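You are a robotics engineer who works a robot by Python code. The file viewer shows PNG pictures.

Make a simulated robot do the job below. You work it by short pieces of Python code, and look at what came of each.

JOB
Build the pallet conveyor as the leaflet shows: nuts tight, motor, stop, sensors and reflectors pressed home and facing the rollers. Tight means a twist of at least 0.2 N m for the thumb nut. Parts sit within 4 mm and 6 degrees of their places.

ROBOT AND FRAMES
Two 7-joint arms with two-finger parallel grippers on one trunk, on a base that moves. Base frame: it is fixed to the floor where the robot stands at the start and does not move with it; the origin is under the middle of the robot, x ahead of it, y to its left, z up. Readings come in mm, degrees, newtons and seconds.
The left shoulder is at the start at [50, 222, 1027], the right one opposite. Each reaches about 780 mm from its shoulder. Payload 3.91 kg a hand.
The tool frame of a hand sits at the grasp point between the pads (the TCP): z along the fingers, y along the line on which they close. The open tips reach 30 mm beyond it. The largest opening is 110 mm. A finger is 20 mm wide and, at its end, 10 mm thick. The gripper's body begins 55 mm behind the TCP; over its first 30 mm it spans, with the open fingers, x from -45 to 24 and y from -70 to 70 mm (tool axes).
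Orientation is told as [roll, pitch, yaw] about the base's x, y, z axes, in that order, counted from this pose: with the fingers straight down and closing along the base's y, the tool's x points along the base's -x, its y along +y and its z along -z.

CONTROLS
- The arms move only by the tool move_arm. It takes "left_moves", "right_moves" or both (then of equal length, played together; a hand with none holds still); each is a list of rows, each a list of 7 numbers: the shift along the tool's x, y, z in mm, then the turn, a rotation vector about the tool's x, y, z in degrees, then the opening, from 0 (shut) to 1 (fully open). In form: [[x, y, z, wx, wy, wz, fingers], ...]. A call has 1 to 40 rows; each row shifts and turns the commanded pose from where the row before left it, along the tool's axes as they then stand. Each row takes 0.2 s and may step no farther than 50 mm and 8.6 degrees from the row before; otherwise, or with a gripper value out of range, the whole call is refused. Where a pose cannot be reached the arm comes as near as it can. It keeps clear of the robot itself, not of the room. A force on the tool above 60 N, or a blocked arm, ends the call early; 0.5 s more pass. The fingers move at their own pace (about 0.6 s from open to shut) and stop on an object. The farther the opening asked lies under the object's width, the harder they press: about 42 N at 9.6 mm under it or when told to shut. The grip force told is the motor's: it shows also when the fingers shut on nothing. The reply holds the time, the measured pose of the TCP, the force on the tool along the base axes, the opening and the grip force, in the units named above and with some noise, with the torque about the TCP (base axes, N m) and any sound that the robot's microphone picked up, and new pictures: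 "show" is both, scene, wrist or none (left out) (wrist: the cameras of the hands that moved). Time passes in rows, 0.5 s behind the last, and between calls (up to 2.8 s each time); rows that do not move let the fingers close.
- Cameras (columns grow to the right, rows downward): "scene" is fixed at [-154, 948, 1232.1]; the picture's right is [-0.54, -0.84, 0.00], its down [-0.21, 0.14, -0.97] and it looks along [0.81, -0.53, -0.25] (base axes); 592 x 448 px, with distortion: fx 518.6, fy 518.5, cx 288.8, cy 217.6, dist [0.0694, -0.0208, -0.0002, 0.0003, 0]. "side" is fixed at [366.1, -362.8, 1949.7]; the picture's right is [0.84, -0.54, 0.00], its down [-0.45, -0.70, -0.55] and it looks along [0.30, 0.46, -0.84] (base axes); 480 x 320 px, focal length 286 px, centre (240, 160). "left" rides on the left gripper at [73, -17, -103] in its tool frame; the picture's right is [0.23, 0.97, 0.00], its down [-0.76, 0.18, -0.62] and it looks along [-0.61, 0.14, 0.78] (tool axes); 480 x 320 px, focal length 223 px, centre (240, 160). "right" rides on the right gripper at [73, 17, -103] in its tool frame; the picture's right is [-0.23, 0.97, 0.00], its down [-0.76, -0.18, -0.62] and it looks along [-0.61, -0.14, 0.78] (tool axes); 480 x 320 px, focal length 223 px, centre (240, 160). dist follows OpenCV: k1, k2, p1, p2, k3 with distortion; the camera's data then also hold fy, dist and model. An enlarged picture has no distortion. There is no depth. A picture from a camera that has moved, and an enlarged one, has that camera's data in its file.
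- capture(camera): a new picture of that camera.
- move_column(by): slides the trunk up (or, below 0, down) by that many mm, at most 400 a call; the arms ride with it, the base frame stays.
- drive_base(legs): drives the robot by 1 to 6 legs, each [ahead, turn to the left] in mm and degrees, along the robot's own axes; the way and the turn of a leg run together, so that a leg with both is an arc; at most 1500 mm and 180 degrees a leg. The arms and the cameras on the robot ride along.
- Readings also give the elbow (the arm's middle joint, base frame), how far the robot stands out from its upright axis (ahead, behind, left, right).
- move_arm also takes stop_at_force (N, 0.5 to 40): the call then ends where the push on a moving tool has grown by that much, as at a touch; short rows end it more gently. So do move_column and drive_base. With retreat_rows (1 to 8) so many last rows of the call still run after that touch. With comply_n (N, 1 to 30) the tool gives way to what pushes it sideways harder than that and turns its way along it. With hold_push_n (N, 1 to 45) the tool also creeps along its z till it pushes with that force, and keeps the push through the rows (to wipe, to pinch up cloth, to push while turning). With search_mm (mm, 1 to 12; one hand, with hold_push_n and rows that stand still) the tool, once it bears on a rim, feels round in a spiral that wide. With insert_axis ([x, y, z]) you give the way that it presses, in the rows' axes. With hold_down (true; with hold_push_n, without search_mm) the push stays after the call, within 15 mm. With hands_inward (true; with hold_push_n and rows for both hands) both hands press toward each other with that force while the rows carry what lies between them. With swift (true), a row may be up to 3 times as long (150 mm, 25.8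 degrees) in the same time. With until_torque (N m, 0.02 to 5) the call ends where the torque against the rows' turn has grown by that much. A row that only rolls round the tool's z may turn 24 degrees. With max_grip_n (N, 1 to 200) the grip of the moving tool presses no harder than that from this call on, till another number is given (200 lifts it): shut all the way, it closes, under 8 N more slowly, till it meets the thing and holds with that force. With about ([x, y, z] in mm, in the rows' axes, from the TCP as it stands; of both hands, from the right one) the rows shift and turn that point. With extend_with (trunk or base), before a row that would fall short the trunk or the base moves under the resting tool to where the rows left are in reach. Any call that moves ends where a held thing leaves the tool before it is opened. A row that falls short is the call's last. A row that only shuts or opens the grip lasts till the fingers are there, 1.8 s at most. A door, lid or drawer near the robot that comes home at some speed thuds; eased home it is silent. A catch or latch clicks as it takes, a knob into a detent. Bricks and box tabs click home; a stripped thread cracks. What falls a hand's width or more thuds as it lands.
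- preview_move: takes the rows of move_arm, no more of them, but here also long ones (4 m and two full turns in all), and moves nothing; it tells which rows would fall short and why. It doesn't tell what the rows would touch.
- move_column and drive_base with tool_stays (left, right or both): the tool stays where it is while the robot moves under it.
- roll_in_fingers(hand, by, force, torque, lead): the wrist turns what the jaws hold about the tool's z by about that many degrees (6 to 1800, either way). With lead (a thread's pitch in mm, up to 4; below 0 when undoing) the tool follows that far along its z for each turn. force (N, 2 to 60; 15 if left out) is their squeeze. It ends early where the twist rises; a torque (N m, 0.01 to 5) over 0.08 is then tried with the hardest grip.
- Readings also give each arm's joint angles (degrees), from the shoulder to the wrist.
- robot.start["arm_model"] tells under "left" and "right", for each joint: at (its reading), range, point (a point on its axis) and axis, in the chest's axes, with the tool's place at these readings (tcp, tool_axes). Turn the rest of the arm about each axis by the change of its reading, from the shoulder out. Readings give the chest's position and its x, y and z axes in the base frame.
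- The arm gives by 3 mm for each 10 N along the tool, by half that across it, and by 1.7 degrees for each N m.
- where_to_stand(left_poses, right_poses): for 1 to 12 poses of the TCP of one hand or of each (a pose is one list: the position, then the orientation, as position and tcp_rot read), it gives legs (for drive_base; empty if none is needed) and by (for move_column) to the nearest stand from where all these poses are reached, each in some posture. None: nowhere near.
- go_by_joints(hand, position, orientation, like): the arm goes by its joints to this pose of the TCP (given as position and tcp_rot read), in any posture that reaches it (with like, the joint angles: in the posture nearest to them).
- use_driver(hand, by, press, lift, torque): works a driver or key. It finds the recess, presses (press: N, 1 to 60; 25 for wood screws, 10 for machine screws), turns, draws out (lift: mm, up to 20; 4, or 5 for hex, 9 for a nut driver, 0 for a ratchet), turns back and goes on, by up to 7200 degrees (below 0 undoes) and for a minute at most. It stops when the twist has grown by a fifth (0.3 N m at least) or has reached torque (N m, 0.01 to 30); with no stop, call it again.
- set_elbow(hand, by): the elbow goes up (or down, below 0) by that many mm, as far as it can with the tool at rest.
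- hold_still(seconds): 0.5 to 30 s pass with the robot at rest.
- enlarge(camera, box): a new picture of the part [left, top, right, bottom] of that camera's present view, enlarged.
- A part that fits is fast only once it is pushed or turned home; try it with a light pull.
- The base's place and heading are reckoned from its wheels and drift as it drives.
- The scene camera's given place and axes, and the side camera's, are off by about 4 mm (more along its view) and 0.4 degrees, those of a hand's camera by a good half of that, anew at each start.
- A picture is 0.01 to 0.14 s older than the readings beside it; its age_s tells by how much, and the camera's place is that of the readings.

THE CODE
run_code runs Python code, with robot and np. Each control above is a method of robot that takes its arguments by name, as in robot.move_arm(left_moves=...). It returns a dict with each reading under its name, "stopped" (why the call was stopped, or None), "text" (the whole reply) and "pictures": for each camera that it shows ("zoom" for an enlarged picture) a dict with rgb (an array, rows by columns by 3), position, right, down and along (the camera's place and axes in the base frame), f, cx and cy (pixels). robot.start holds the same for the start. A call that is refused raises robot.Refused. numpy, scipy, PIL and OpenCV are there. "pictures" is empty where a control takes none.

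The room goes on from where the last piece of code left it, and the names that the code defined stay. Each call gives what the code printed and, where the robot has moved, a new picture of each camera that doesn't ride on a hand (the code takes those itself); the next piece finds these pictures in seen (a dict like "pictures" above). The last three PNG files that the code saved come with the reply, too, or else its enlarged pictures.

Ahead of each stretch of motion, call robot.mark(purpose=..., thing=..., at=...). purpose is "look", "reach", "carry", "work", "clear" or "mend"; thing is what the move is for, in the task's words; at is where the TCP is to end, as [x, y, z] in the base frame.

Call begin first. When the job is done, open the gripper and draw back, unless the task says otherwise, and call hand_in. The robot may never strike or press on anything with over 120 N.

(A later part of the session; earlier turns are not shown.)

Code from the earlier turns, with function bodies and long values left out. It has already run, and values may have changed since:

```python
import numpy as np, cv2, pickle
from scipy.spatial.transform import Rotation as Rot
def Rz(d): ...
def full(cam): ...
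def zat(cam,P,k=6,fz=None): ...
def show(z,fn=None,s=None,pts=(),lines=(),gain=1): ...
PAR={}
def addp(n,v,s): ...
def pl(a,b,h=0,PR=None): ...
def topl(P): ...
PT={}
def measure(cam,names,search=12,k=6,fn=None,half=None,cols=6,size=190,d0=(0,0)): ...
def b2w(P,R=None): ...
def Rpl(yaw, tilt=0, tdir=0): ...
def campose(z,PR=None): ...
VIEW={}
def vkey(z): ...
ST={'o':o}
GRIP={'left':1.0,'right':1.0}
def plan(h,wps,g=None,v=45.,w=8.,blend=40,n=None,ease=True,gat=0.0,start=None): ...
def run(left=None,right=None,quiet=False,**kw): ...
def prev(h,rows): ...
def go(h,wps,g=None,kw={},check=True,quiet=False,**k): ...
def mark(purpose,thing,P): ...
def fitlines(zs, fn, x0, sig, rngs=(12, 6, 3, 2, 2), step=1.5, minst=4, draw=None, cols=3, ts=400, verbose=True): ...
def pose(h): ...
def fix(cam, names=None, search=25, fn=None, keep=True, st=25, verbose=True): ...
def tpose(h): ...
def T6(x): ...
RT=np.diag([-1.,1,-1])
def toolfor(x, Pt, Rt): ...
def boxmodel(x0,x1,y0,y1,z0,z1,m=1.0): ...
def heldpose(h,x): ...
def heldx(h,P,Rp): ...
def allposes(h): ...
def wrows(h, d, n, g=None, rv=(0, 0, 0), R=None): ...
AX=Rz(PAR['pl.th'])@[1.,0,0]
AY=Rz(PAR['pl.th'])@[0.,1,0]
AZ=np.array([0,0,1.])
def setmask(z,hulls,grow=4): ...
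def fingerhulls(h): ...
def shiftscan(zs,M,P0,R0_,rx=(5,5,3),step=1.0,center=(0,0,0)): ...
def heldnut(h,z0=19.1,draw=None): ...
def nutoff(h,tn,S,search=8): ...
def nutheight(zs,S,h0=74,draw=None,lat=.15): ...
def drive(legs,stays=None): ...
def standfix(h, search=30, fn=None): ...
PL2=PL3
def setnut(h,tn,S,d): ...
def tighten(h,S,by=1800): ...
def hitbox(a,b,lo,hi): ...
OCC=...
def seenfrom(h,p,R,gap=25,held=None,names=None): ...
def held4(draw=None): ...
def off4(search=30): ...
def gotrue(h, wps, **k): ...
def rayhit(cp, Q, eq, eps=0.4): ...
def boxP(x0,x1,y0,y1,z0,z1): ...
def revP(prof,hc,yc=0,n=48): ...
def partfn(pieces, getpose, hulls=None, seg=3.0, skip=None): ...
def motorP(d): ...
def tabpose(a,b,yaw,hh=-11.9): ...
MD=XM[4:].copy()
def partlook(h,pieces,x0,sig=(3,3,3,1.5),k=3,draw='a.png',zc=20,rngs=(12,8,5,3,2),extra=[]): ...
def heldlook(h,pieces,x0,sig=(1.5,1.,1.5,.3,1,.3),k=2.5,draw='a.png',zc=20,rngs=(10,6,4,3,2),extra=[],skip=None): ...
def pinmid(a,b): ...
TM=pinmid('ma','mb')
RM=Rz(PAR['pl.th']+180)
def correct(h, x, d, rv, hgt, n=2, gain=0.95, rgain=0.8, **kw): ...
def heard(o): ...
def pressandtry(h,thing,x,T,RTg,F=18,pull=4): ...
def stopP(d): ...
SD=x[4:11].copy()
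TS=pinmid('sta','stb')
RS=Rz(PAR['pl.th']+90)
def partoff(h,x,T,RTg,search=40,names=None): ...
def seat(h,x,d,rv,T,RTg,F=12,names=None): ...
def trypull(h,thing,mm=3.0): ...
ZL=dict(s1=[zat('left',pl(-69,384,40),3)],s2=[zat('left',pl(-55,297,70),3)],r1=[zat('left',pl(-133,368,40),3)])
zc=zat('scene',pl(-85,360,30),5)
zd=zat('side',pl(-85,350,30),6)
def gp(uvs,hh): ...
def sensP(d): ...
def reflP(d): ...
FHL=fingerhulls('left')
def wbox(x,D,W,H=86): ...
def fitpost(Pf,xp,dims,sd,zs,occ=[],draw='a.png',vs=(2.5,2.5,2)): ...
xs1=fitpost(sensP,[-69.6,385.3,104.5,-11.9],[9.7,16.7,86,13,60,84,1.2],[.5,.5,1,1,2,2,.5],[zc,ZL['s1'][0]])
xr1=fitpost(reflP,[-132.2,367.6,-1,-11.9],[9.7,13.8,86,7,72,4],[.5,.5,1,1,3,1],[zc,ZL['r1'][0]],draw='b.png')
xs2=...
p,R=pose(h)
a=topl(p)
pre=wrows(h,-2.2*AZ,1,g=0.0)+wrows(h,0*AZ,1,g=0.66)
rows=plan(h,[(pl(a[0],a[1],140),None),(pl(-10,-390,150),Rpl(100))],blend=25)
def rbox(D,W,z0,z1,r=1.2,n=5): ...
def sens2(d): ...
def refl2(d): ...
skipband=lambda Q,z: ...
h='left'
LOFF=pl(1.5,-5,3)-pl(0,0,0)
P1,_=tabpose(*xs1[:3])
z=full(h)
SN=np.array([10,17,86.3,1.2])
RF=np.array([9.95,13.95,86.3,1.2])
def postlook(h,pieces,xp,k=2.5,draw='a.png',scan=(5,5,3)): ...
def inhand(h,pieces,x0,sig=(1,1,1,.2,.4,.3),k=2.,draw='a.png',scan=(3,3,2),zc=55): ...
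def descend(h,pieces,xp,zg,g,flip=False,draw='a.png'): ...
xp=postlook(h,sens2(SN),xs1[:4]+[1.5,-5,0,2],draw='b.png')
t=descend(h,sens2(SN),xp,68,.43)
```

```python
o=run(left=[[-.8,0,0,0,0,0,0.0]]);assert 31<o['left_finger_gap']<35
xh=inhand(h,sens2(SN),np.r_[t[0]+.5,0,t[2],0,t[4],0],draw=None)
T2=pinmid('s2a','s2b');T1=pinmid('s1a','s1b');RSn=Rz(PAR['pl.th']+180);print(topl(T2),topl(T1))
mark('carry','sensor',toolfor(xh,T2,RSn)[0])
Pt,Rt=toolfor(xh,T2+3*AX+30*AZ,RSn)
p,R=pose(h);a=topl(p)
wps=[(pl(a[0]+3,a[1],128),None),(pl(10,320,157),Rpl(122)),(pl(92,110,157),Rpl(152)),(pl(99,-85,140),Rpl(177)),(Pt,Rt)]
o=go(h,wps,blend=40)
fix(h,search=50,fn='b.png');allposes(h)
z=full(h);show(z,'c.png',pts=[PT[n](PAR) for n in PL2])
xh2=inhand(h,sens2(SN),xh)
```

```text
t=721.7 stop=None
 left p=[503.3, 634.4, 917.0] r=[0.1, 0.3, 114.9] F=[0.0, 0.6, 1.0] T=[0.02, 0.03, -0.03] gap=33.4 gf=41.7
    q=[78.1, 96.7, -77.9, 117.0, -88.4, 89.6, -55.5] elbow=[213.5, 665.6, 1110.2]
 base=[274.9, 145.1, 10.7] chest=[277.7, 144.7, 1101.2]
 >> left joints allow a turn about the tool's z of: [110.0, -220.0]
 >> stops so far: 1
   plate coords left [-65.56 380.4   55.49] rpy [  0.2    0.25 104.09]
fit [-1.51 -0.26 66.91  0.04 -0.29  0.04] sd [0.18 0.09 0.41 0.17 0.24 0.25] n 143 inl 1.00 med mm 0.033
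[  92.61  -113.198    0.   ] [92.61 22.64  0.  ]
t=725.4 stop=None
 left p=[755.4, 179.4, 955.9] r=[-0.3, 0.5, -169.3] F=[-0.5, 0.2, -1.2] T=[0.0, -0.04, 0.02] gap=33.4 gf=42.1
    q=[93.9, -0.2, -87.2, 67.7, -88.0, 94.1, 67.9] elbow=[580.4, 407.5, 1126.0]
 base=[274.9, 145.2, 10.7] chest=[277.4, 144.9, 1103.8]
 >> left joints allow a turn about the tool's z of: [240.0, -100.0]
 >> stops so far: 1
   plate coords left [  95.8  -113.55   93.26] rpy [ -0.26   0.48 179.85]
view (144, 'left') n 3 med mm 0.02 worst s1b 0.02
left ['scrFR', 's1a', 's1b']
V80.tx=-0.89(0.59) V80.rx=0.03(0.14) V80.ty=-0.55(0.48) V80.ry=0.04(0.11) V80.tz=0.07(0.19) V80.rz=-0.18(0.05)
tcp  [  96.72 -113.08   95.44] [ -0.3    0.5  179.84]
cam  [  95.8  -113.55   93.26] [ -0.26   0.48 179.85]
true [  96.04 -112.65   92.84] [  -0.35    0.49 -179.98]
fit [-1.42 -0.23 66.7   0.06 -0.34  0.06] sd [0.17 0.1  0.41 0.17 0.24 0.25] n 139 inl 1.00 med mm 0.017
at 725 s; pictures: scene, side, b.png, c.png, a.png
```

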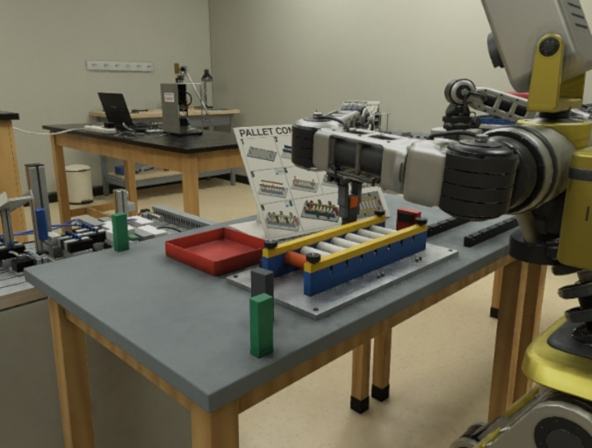

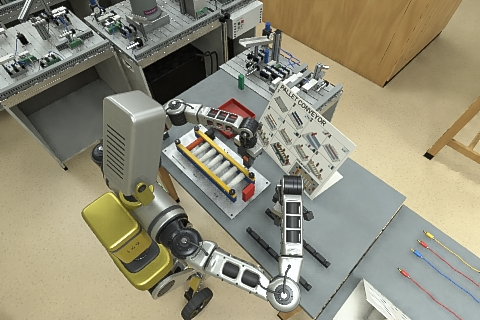

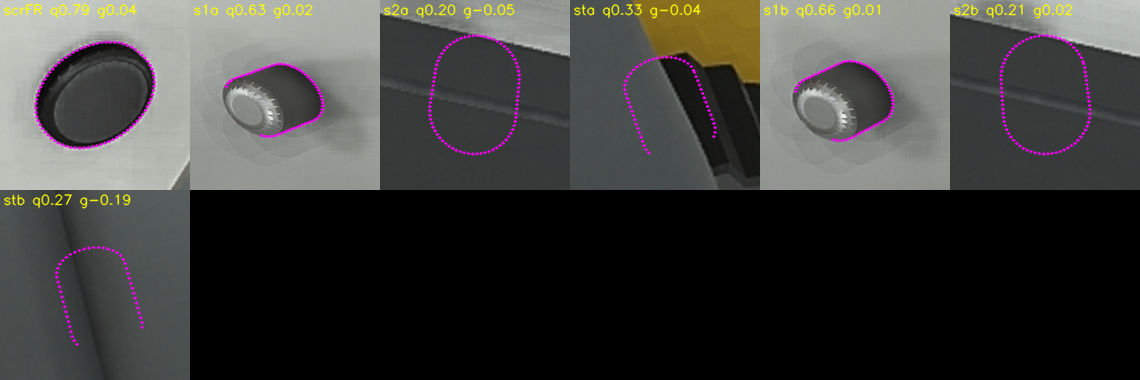

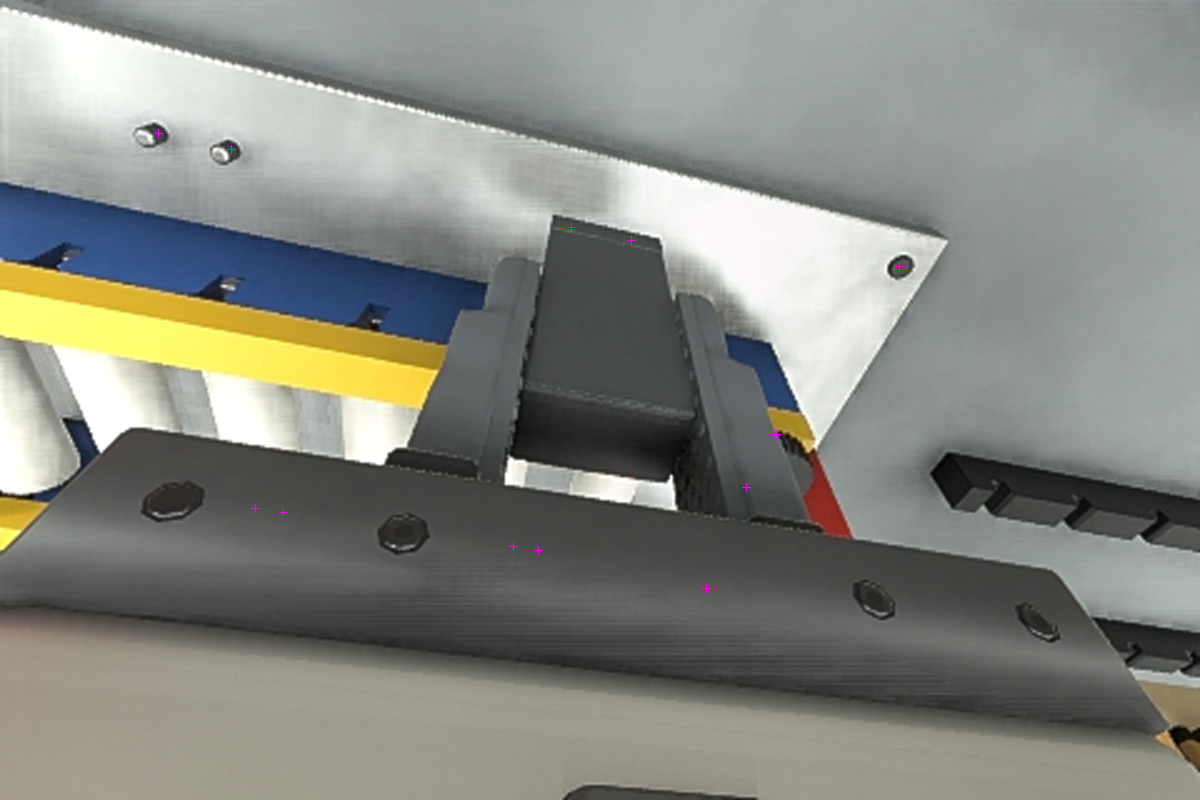

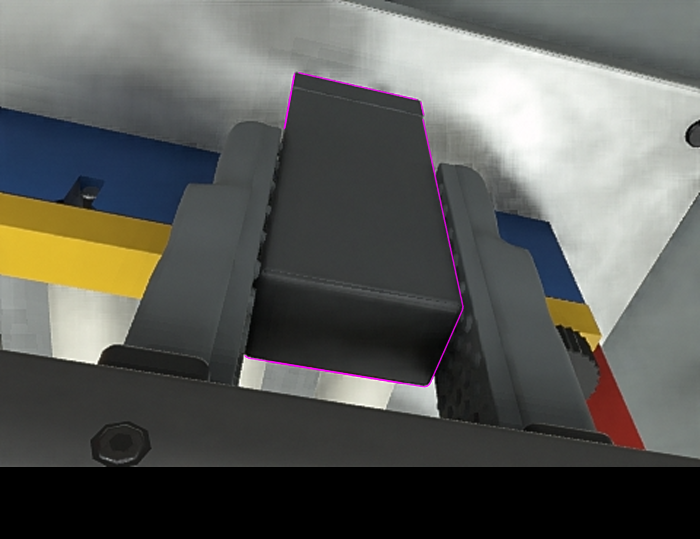

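```python
xh=(xh+xh2)/2
d,rv=partoff(h,xh,T2,RSn)
o=correct(h,xh,d,rv,11.5);print(o['left_ft_force'])
d,rv=partoff(h,xh,T2,RSn)
if np.linalg.norm(d[:2])<1.2:
    d,rv=seat(h,xh,d,rv,T2,RSn)
x3=inhand(h,sens2(SN),xh)
```

```text
part from seat [ 2.53  1.21 26.02] turn [ 0.4  -0.17 -0.03] V80 ['scrFR', 's1a', 's1b']
[0.1, -1.1, -1.1]
 part from seat [ 0.23  1.5  12.69] turn [-0.02  0.2  -0.03] V81 ['scrFR', 's1a', 's1b']
fit [-1.4  -0.23 66.67  0.06 -0.34  0.08] sd [0.17 0.1  0.41 0.17 0.24 0.25] n 141 inl 1.00 med mm 0.020
at 726 s; pictures: scene, side, a.png
```

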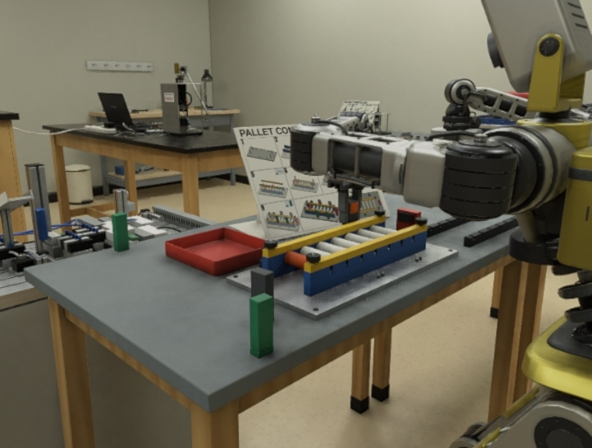

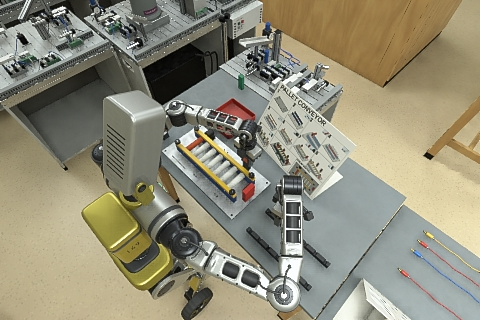

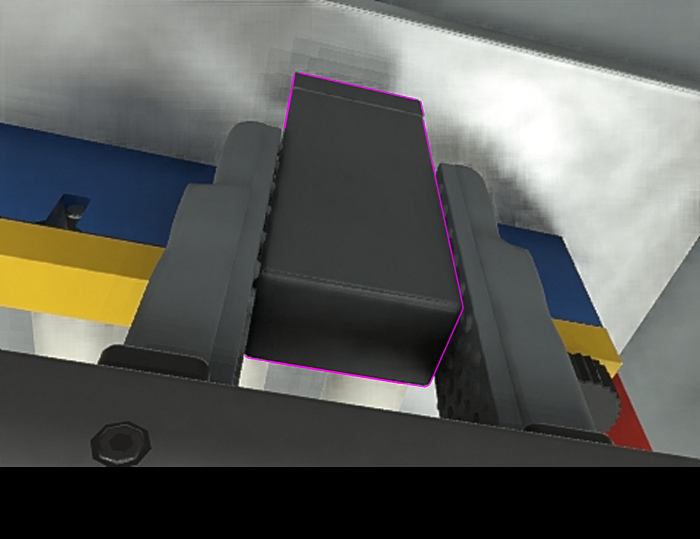

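```python
d,rv=seat(h,xh,d*[1,1.25,1],rv,T2,RSn)
x3=inhand(h,sens2(SN),xh)
```

```text
None [0.4, 0.8, 9.9] [0.08, 0.14, -0.03] ['heard: snap'] [752.6, 176.3, 929.8]
 part from seat [-0.27  0.06 -0.07] turn [ 0.    0.06 -0.03] V82 ['scrFR', 's1a', 's1b']
fit [-1.4  -0.22 66.7   0.07 -0.33  0.06] sd [0.17 0.1  0.41 0.17 0.24 0.25] n 140 inl 1.00 med mm 0.022
at 728 s; pictures: scene, side, a.png
```

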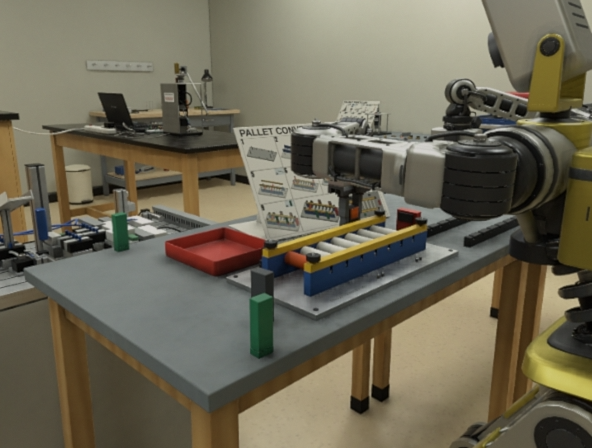

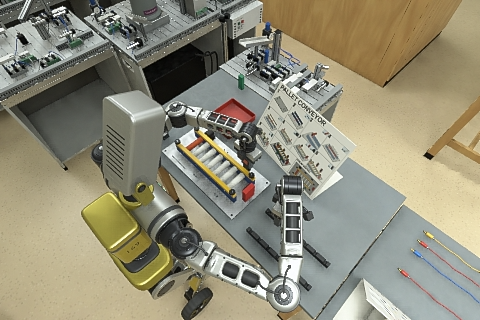

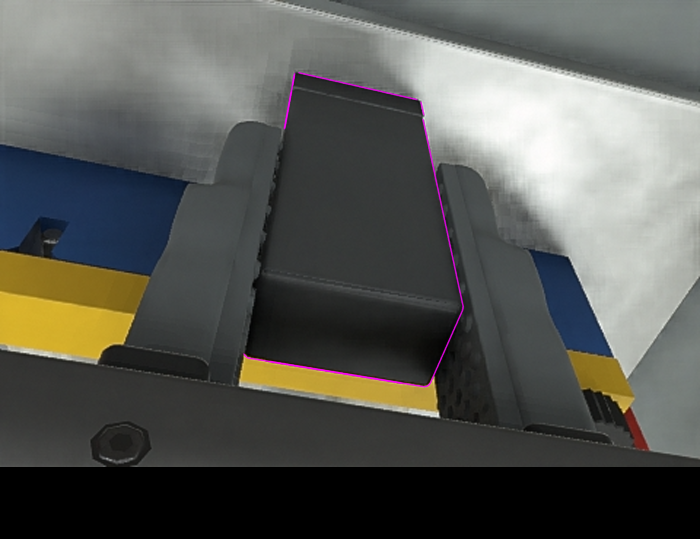

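```python
def trypull(h,thing,F=5):
    mark('work',thing,tpose(h)[0]);z0=ST['o'][h+'_position'][2];f0=max(ST['o'][h+'_ft_force'][2],0);mm=(f0+F)*.5
    o=run(**{h:wrows(h,mm*AZ,3)},quiet=True);r=o[h+'_position'][2]-z0;print('pull',o['stopped'],o[h+'_ft_force'],heard(o),'rose %.1f'%r);return r<.5 and o[h+'_ft_force'][2]<-2.5
ok=trypull(h,'sensor');assert ok
p,R=pose(h);a=topl(p)
mark('clear','sensor',p+[0,0,65])
o=run(left=wrows(h,-1.8*AZ,1,g=0.0)+wrows(h,0*AZ,1,g=0.45),quiet=True)
P2,_=tabpose(*xs2[:3]);mark('reach','sensor',P2+[0,0,68])
wps=[(pl(a[0],a[1],140),None),(pl(40,90,142),Rpl(225)),(P2+pl(1,-3,2)-pl(0,0,0)+[0,0,126],Rpl(xs2[2]))]
o=go(h,wps,blend=20)
fix(h,search=50);allposes(h)
z=full(h);show(z,'b.png')
xp=postlook(h,sens2(SN),xs2[:4],draw='a.png')
```

```text
pull None [-0.5, 0.2, -3.6] [] rose 0.0
t=733.3 stop=None
 left p=[529.3, 548.7, 976.3] r=[0.3, -0.2, -75.5] F=[0.3, 0.1, 0.7] T=[-0.01, 0.0, 0.0] gap=49.4 gf=0.1
    q=[96.0, 85.1, -82.6, 124.9, -81.9, 100.4, 134.4] elbow=[272.5, 670.3, 1110.4]
 base=[274.9, 145.1, 10.7] chest=[278.1, 144.6, 1102.7]
 >> left joints allow a turn about the tool's z of: [300.0, -30.0]
 >> stops so far: 1
   plate coords left [-55.8  292.38 115.19] rpy [  0.17  -0.15 -86.26]
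view (152, 'left') n 1 med mm 0.01 worst scrFL 0.01
left ['scrFL']
V83.tx=-0.17(0.92) V83.rx=0.10(0.14) V83.ty=-2.05(0.73) V83.ry=-0.01(0.13) V83.tz=0.17(1.39) V83.rz=-0.05(0.15)
tcp  [-55.75 292.21 115.84] [  0.3   -0.2  -86.36]
cam  [-55.8  292.38 115.19] [  0.17  -0.15 -86.26]
true [-56.47 293.92 113.65] [  0.11  -0.06 -86.23]
fit [-53.92 296.73 275.2  -11.13] sd [0.08 0.14 0.4  0.33] n 278 inl 0.85 med mm 0.087
at 733 s; pictures: scene, side, b.png, a.png
```

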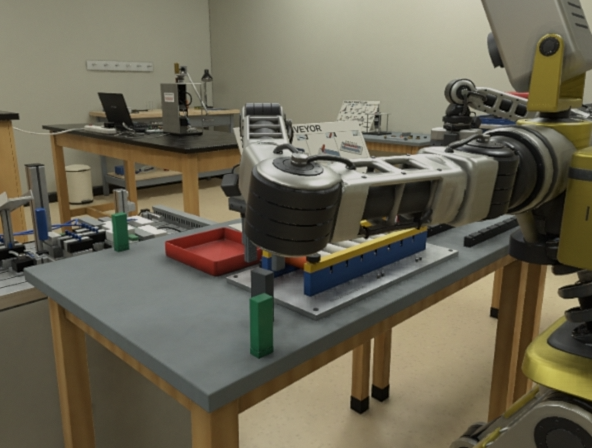

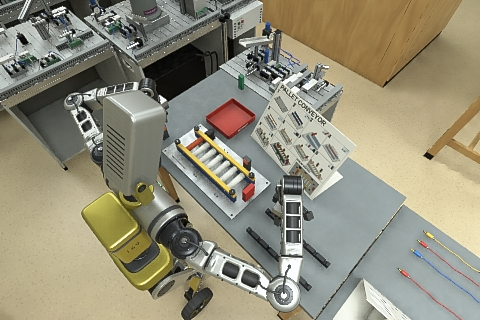

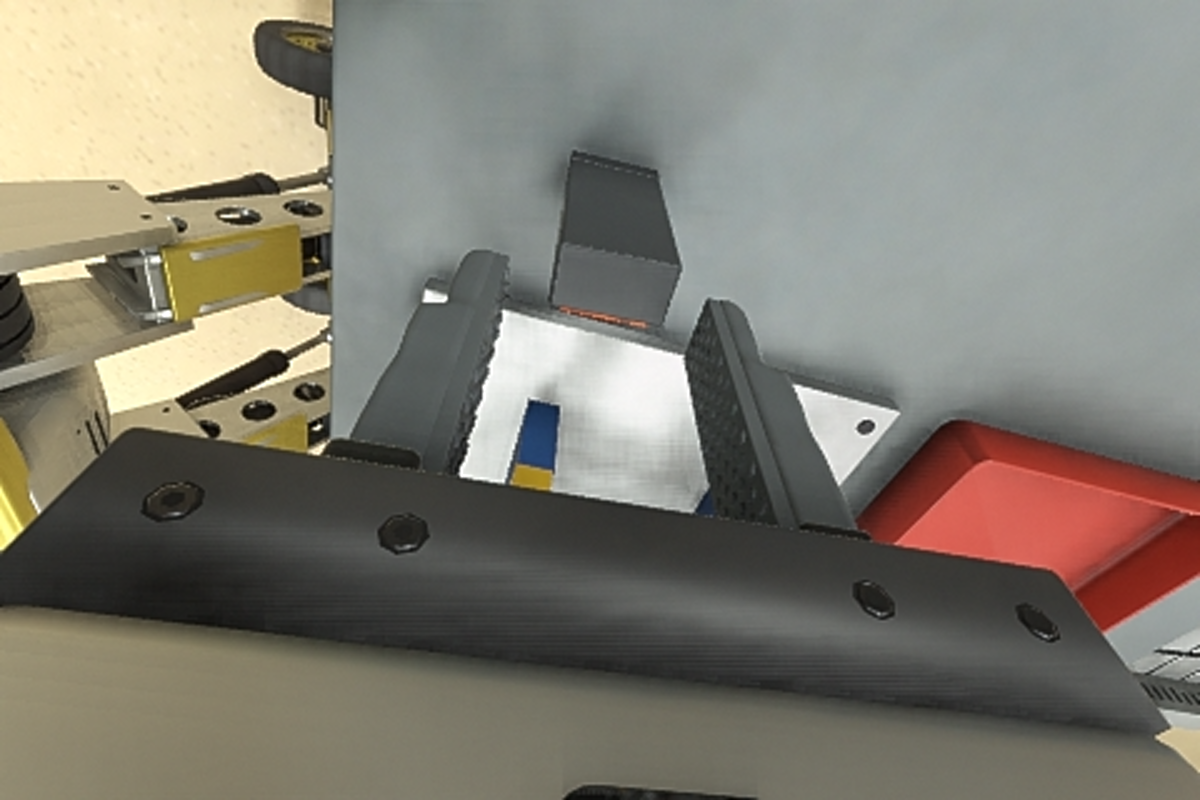

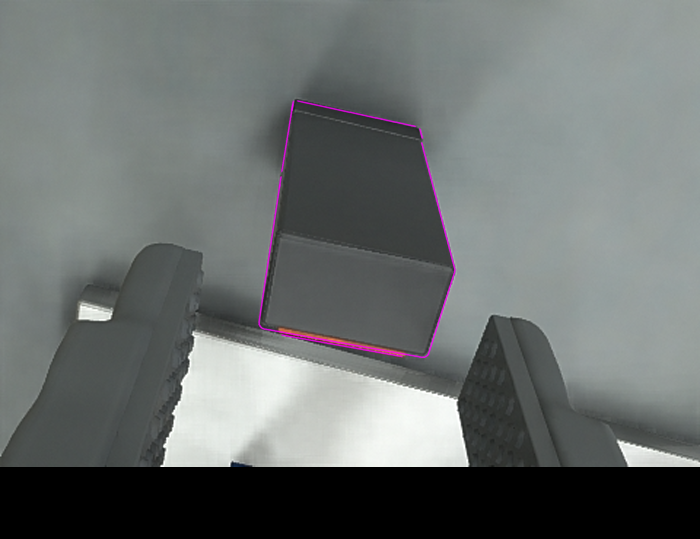

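```python
xp[2]=274.5
t=descend(h,sens2(SN),xp,67.5,.45,draw=None)
assert abs(t[0])<3 and abs(t[1])<3
o=run(left=[[float(t[0]*.5),float(t[1]*.6),0,0,0,0,0.0]]);assert 31<o['left_finger_gap']<35
xh=inhand(h,sens2(SN),np.r_[t[0]*.7,-.2,t[2],0,t[4],0],draw=None)
mark('carry','sensor',toolfor(xh,T1,RSn)[0])
Pt,Rt=toolfor(xh,T1+2*AX+31*AZ,RSn)
p,R=pose(h);a=topl(p)
wps=[(pl(a[0]+3,a[1]-2,130),None),(pl(10,222,160),Rpl(245)),(pl(96,45,152),Rpl(188)),(Pt,Rt)]
o=go(h,wps,blend=35)
fix(h,search=50,fn='b.png');allposes(h)
z=full(h);show(z,'c.png',pts=[PT[n](PAR) for n in PL2])
xh2=inhand(h,sens2(SN),xh)
```

```text
part in tool [  2.76   2.48 124.78   0.11   0.06  -0.73]
None [-0.4, 0.4, -0.3]
fit [-1.92 -0.96 67.02  0.13 -0.08  0.24] sd [0.13 0.1  0.21 0.08 0.15 0.33] n 261 inl 1.00 med mm 0.018
t=735.4 stop=None
 left p=[533.2, 551.7, 919.3] r=[0.2, 0.0, -74.9] F=[-0.2, 0.1, 0.2] T=[0.02, -0.03, 0.01] gap=33.1 gf=41.9
    q=[88.4, 86.1, -87.1, 125.4, -89.4, 91.0, 133.6] elbow=[267.7, 671.0, 1102.7]
 base=[274.9, 145.1, 10.7] chest=[278.2, 144.6, 1102.7]
 >> left joints allow a turn about the tool's z of: [300.0, -30.0]
 >> stops so far: 1
   plate coords left [-52.45 294.85  56.78] rpy [  0.12  -0.07 -85.71]
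fit [-1.85 -0.3  67.96  0.05 -0.08  0.08] sd [0.18 0.1  0.42 0.17 0.24 0.25] n 141 inl 1.00 med mm 0.027
t=738.9 stop=None
 left p=[730.5, 310.9, 960.3] r=[-0.1, -0.1, -168.8] F=[0.3, -1.2, -0.7] T=[0.01, -0.01, 0.02] gap=33.1 gf=42.0
    q=[93.3, 24.0, -86.1, 87.2, -87.2, 95.4, 63.9] elbow=[544.1, 526.2, 1123.3]
 base=[274.9, 145.1, 10.7] chest=[279.4, 145.9, 1106.2]
 >> left joints allow a turn about the tool's z of: [230.0, -110.0]
 >> stops so far: 1
   plate coords left [97.12 21.83 98.52] rpy [  -0.05   -0.07 -179.62]
no features
tcp  [97.04 20.76 99.84] [  -0.1    -0.1  -179.66]
cam  [97.12 21.83 98.52] [  -0.05   -0.07 -179.62]
true [96.84 22.85 97.44] [  -0.13   -0.07 -179.64]
fit [-1.92 -0.29 68.    0.06 -0.08  0.17] sd [0.18 0.1  0.42 0.17 0.24 0.25] n 139 inl 0.99 med mm 0.023
at 739 s; pictures: scene, side, b.png, c.png, a.png
```

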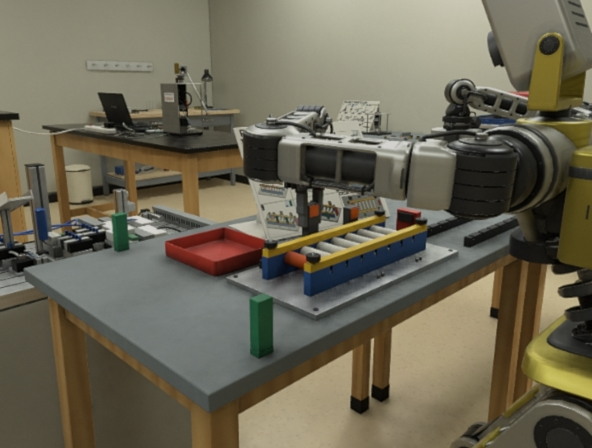

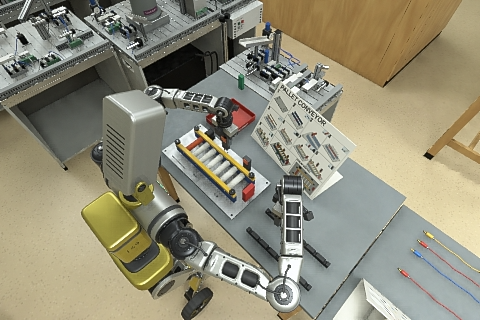

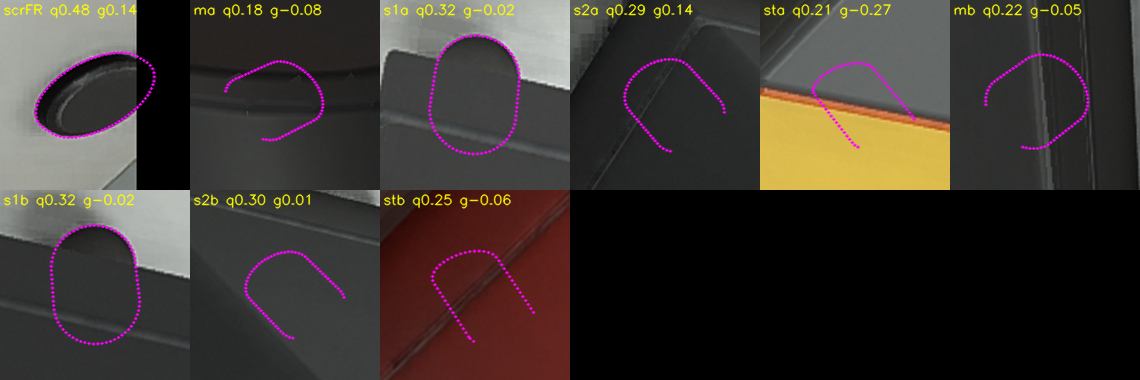

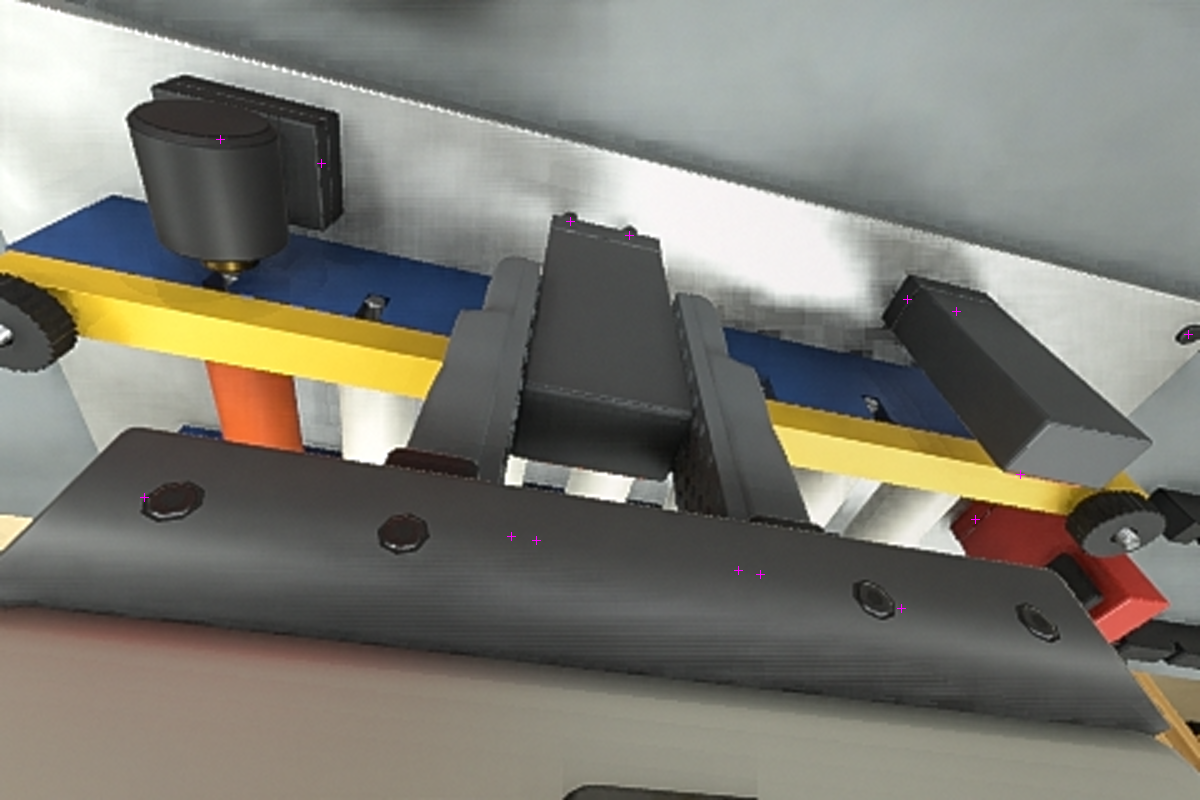

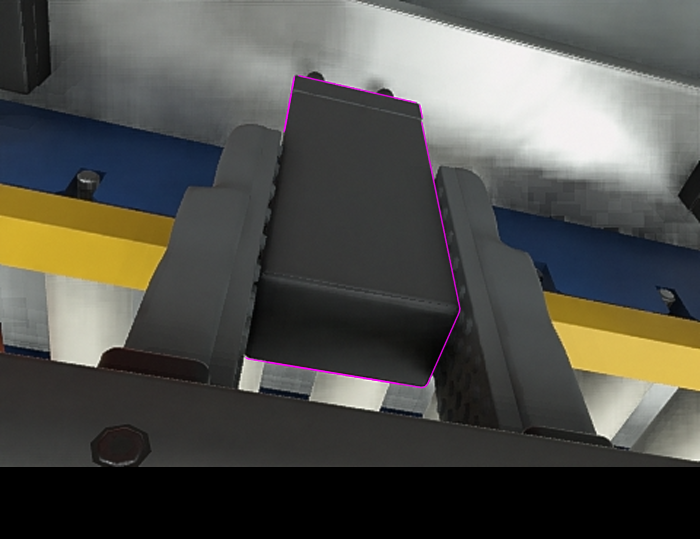

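```python
PLACED={'motor':(motorP(MD),TM,RM,None,25),'s2':(sens2(SN),T2,RSn,skipband,40),'stop':(stopP(SD),TS,RS,None,40)}
def fixparts(h,names,held=None,draw=None,rngs=(10,6,4,3,2),k=3,extra=[]):
    z0=full(h)
    if vkey(z0) not in VIEW:
        v='V%d'%len(VIEW);VIEW[vkey(z0)]=v
        for a in 'xyz':addp(v+'.t'+a,0,1.5);addp(v+'.r'+a,0,0.15)
    v=VIEW[vkey(z0)];keys=[v+'.t'+a for a in 'xyz']+[v+'.r'+a for a in 'xyz']
    for k_ in keys:PAR[k_]=0.
    p,R=campose(z0);FH=fingerhulls(h)+(held or [])+[np.array([pl(*q) for q in boxP(lo[0],hi[0],lo[1],hi[1],lo[2],hi[2])[1]]) for lo,hi in OCC[:2]]
    zs=[];fns={}
    for n in names:
        pcs,P,Rp,sk,zc_=PLACED[n];z=zat(h,P+[0,0,zc_],k);zs.append(z)
        def gp(x,z_,P=P,Rp=Rp):
            t,Rv=T6(x);A=R@Rv.T@R.T;return p+A@(P-p-R@t),A@Rp
        fns[id(z)]=partfn(lambda x,pcs=pcs:pcs,gp,hulls=lambda z_:FH,skip=sk)
    fn=lambda x,z:fns[id(z)](x,z)
    sg=[3,3,3,.15,.15,.15]
    x=fitlines(zs,fn,np.zeros(6),sg,rngs=rngs[:3],step=1,minst=3,verbose=False)
    for f in fns.values():f.cache.clear()
    x[3:]*=.3
    x=fitlines(zs,fn,x,sg,rngs=rngs[2:],step=1,minst=3,draw=draw,cols=2,ts=600)
    for k_,xv in zip(keys,x):PAR[k_]=float(xv)
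def off2(h,x,T,RTg):
    P,R=heldpose(h,x);Q=Rz(-PAR['pl.th']);rv=Rot.from_matrix(R@RTg.T).as_rotvec(degrees=True)
    print(' part from seat',np.round(Q@(P-T),2),'turn',np.round(Q@rv,2));return P-T,rv
xh=(xh+xh2)/2
d,rv=off2(h,xh,T1,RSn)
fixparts(h,['motor','s2'],draw='a.png');allposes(h)
d,rv=off2(h,xh,T1,RSn)
r=measure(h,['s1a','s1b','scrFR'],8,fn='b.png');print({n:np.round(r[n]['d']*r[n]['mmpp'],2) for n in r})
```

```text
part from seat [ 2.26  0.65 29.46] turn [0.18 0.14 0.23]
fit [-2.03 -0.51  1.47 -0.03  0.21 -0.12] sd [0.28 0.22 0.07 0.06 0.06 0.02] n 663 inl 0.80 med mm 0.095
tcp  [97.04 20.76 99.84] [  -0.1    -0.1  -179.66]
cam  [97.12 21.83 98.52] [  -0.05   -0.07 -179.62]
true [96.2  23.25 97.08] [   0.04   -0.08 -179.4 ]
 part from seat [ 1.61  0.84 29.11] turn [0.01 0.15 0.48]
{'s1a': array([-0.33, -0.05]), 's1b': array([-0.34, -0.09]), 'scrFR': array([ 0.53, -0.16])}
at 739 s; pictures: a.png, b.png
```

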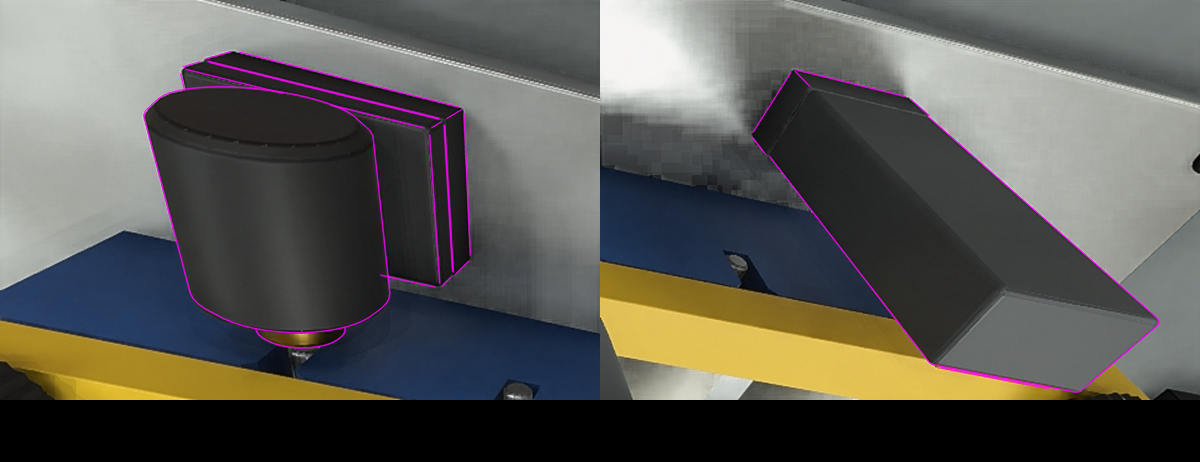

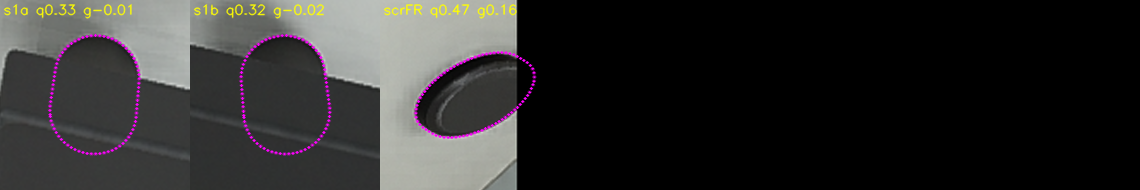

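```python
B=-0.3*AY
o=correct(h,xh,d+B,rv,11.5);print(o['left_ft_force'])
fixparts(h,['motor','s2']);d,rv=off2(h,xh,T1,RSn);d=d+B
def seat2(h,x,d,rv,F=12,g=.85):
    p,R=tpose(h);P,_=heldpose(h,x);w=-rv*.5;Rw=Rot.from_rotvec(w,degrees=True).as_matrix()
    goal=P+np.r_[-d[:2]*g,9.2-d[2]];dd=goal+Rw@(p-P)-p
    rows=wrows(h,dd,1,rv=w,R=R)+wrows(h,-15*AZ,9,R=Rw@R)
    o=run(**{h:rows},stop_at_force=F,quiet=True);print(o['stopped'],o[h+'_ft_force'],o[h+'_torque'],heard(o),o[h+'_position']);return o
if np.linalg.norm(d[:2])<1.8:
    o=seat2(h,xh,d,rv)
    fixparts(h,['motor','s2'],draw='b.png');d,rv=off2(h,xh,T1,RSn)
x3=inhand(h,sens2(SN),xh)
```

```text
[-0.2, 0.1, -0.6]
fit [-2.5  -0.77  1.17  0.02  0.25 -0.07] sd [0.24 0.2  0.06 0.06 0.05 0.02] n 590 inl 0.80 med mm 0.080
 part from seat [ 0.38  0.63 11.81] turn [ 0.02  0.17 -0.05]
None [-0.3, -3.3, 8.3] [-0.11, 0.22, 0.02] ['heard: snap'] [728.1, 310.3, 929.6]
fit [-1.65 -1.47  1.12 -0.01  0.24 -0.2 ] sd [0.23 0.2  0.07 0.07 0.05 0.02] n 564 inl 0.84 med mm 0.067
 part from seat [ 0.18  0.34 -0.02] turn [-0.3  -0.23 -0.03]
fit [-2.31 -0.3  68.19  0.11 -0.28  0.14] sd [0.18 0.1  0.41 0.17 0.24 0.25] n 143 inl 1.00 med mm 0.021
at 742 s; pictures: scene, side, b.png, a.png
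```

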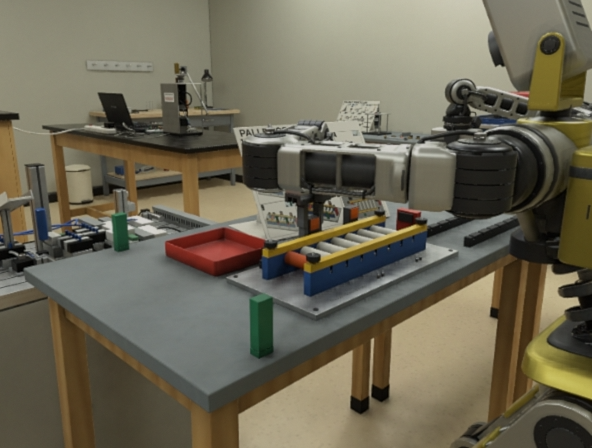

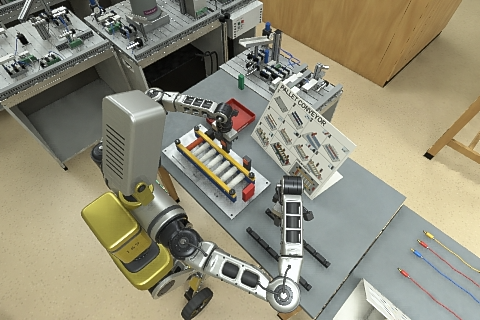

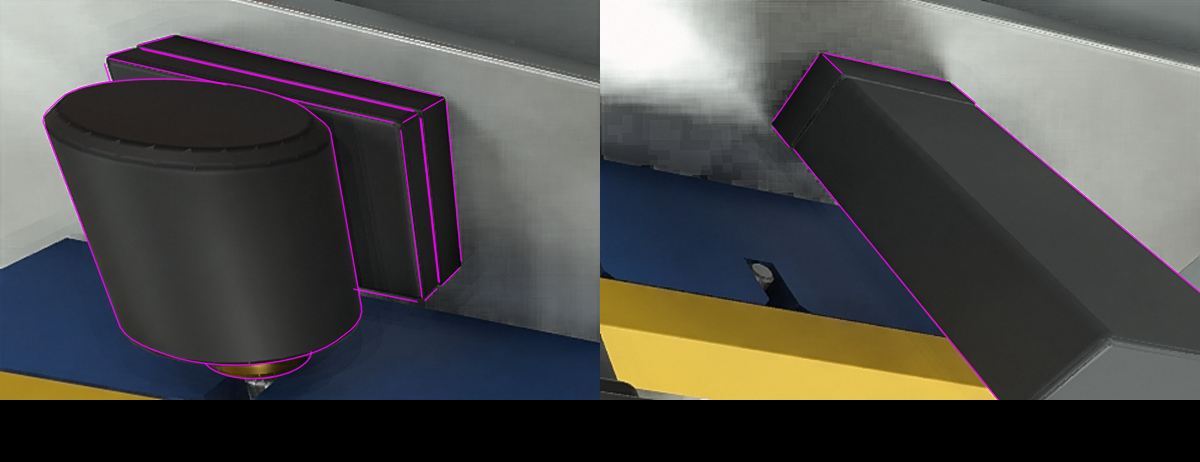

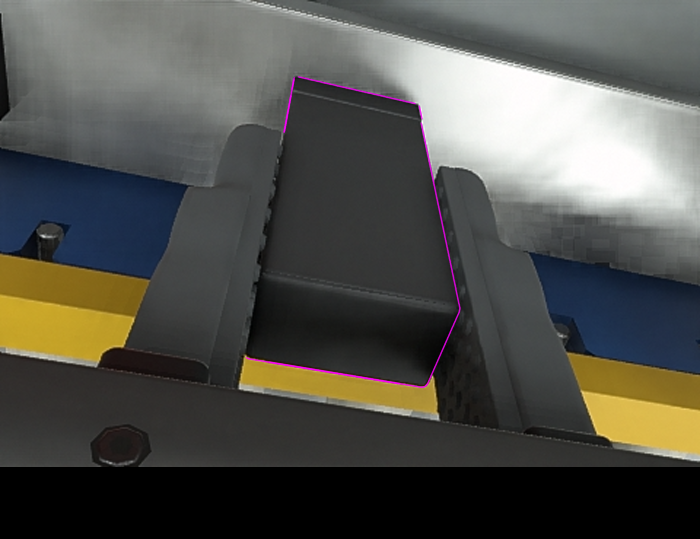

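```python
ok=trypull(h,'sensor');print(ok)
PLACED['s1']=(sens2(SN),T1,RSn,skipband,40)
zr=[zat('side',pl(448,284,30),6),zat('scene',pl(448,284,30),6)]
show(zr[0],'a.png',pts=[pl(448,284,74),pl(448,284,-12)]);show(zr[1],'b.png',pts=[pl(448,284,74),pl(448,284,-12)])
```

```text
pull None [1.0, -4.0, -1.8] [] rose 0.0
False
at 743 s; pictures: scene, side, a.png, b.png
```

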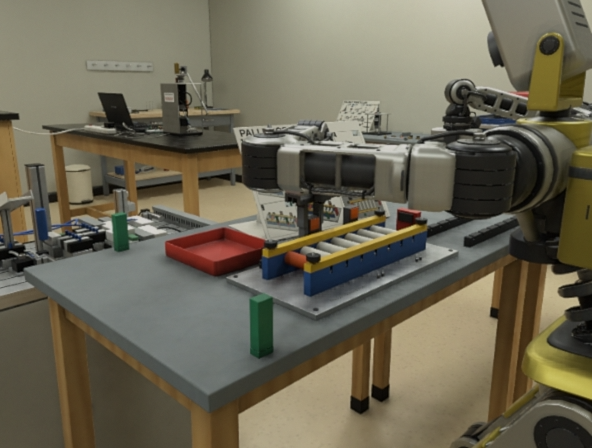

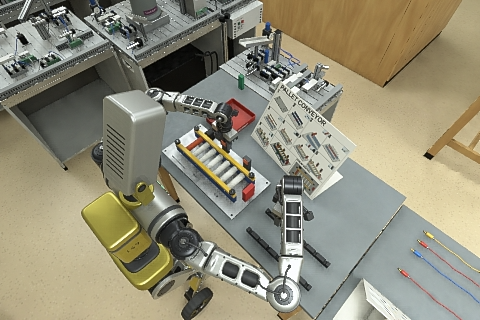

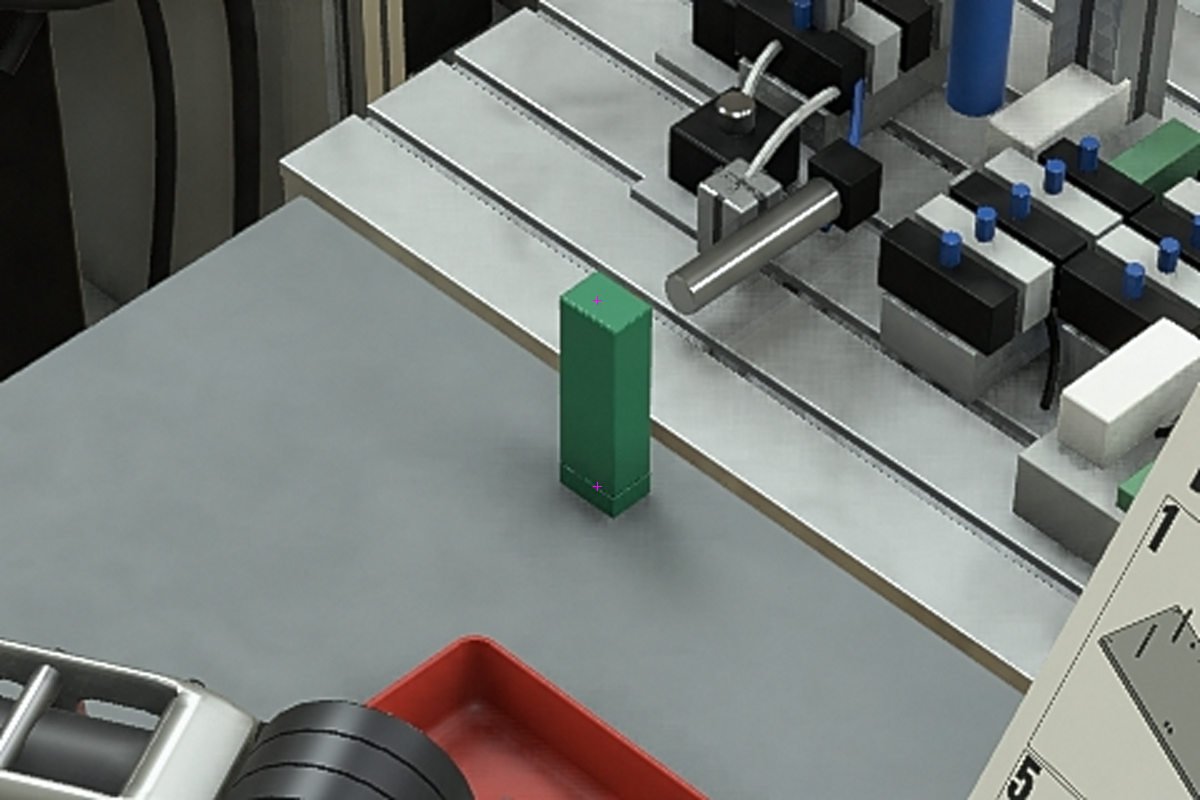

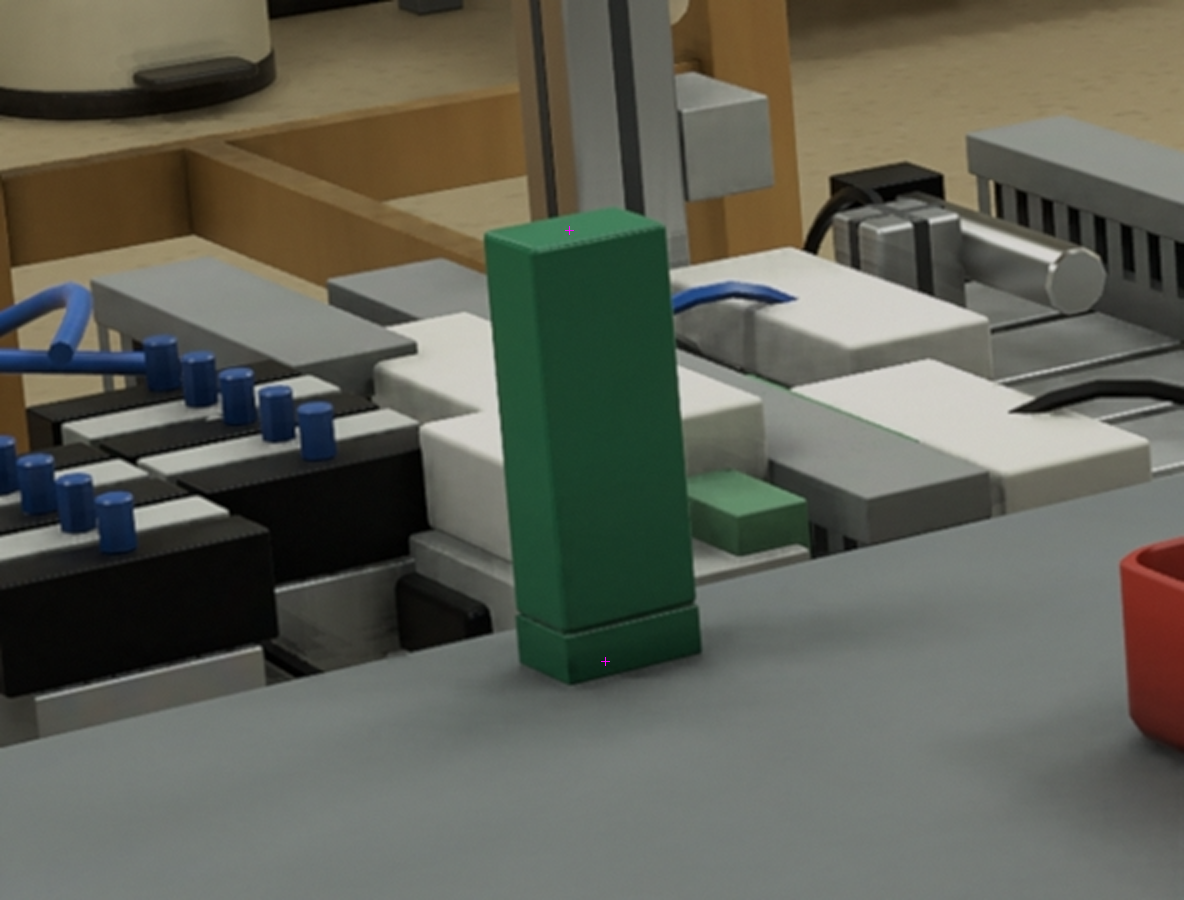

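```python
z0=ST['o']['left_position'][2];o=run(left=wrows(h,2.2*AZ,1),quiet=True);print(o['left_ft_force'],o['left_position'][2]-z0,heard(o))
fn=partfn(lambda x:refl2(RF)[:2],lambda x,z_:tabpose(*x[:4]),skip=skipband)
x=fitlines(zr,fn,[449.5,281,0,-11.9],[3,3,6,1],rngs=(10,6,4),step=1,minst=3);fn.cache.clear()
xr2=fitlines(zr,fn,x,[3,3,6,1],rngs=(4,3,2),step=1,minst=3,draw='a.png',cols=2,ts=600)
TR1=pinmid('r1a','r1b');TR2=pinmid('r2a','r2b');RR=Rz(PAR['pl.th']);print(topl(TR1),topl(TR2))
b=ST['o']['robot x, y, heading'];print(b,topl(b2w(np.array([b[0],b[1],0.]))),b[2]+PAR['S5.th']-PAR['pl.th'])
print(robot.start['arm_model']['left'])
```

```text
[1.3, -3.9, -5.6] 0.0 []
fit [450.   281.88  -0.09 -12.22] sd [0.1  0.06 0.64 0.08] n 487 inl 0.90 med mm 0.084
fit [449.97 281.9   -0.24 -12.22] sd [0.11 0.06 0.72 0.08] n 485 inl 0.92 med mm 0.075
[-92.564  22.64    0.   ] [ -92.564 -113.198    0.   ]
[274.9, 145.1, 10.7] [-381.639  -56.228 -860.456] -0.16041950860284437
{'at': [152.73, 32.72, -91.51, 93.16, -31.38, 115.15, -105.88], 'range': [[-66.0, 170.0], [-23.0, 147.0], [-147.0, 147.0], [2.0, 144.0], [-164.0, 164.0], [-115.0, 115.0], [-172.0, 172.0]], 'point': [[50.0, 157.8, 0.0], [50.0, 222.2, 0.0], [84.4, 270.5, 66.8], [170.1, 366.3, 231.9], [201.1, 296.0, 286.7], [249.9, 125.7, 370.1], [250.0, 125.6, 315.1]], 'axis': [[0.0, -1.0, 0.0], [-0.8889, 0.0, 0.4581], [-0.3854, -0.5405, -0.7478], [0.8821, 0.0221, -0.4706], [-0.2493, 0.8696, -0.4263], [0.9612, 0.2758, 0.0005], [-0.0009, 0.0013, 1.0]], 'slides': [False, False, False, False, False, False, False], 'tcp': [250.1, 125.5, 180.1], 'tool_axes': [[-1.0, -0.0023, -0.0009], [-0.0023, 1.0, -0.0013], [0.0009, -0.0013, -1.0]], 'ax': [array([ 0., -1.,  0.]), array([-0.889,  0.   ,  0.458]), array([-0.385, -0.541, -0.748]), array([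 0.882,  0.022, -0.471]), array([-0.249,  0.87 , -0.426]), array([0.961, 0.276, 0.001]), array([-0.001,  0.001,  1.   ])], 'pt': array([[ 50. , 157.8,   0. ],
       [ 50. , 222.2,   0. ],
       [ 84.4, 270.5,  66.8],
       [170.1, 366.3, 231.9],
       [201.1, 296. , 286.7],
       [249.9, 125.7, 370.1],
       [250. , 125.6, 315.1]]), 'Rt': array([[-1.   , -0.002,  0.001],
       [-0.002,  1.   , -0.001],
       [-0.001, -0.001, -1.   ]]), 'rng': array([[ -66.,  170.],
       [ -23.,  147.],
       [-147.,  147.],
       [   2.,  144.],
       [-164.,  164.],
       [-115.,  115.],
       [-172.,  172.]])}
at 743 s; pictures: scene, side, a.png
```

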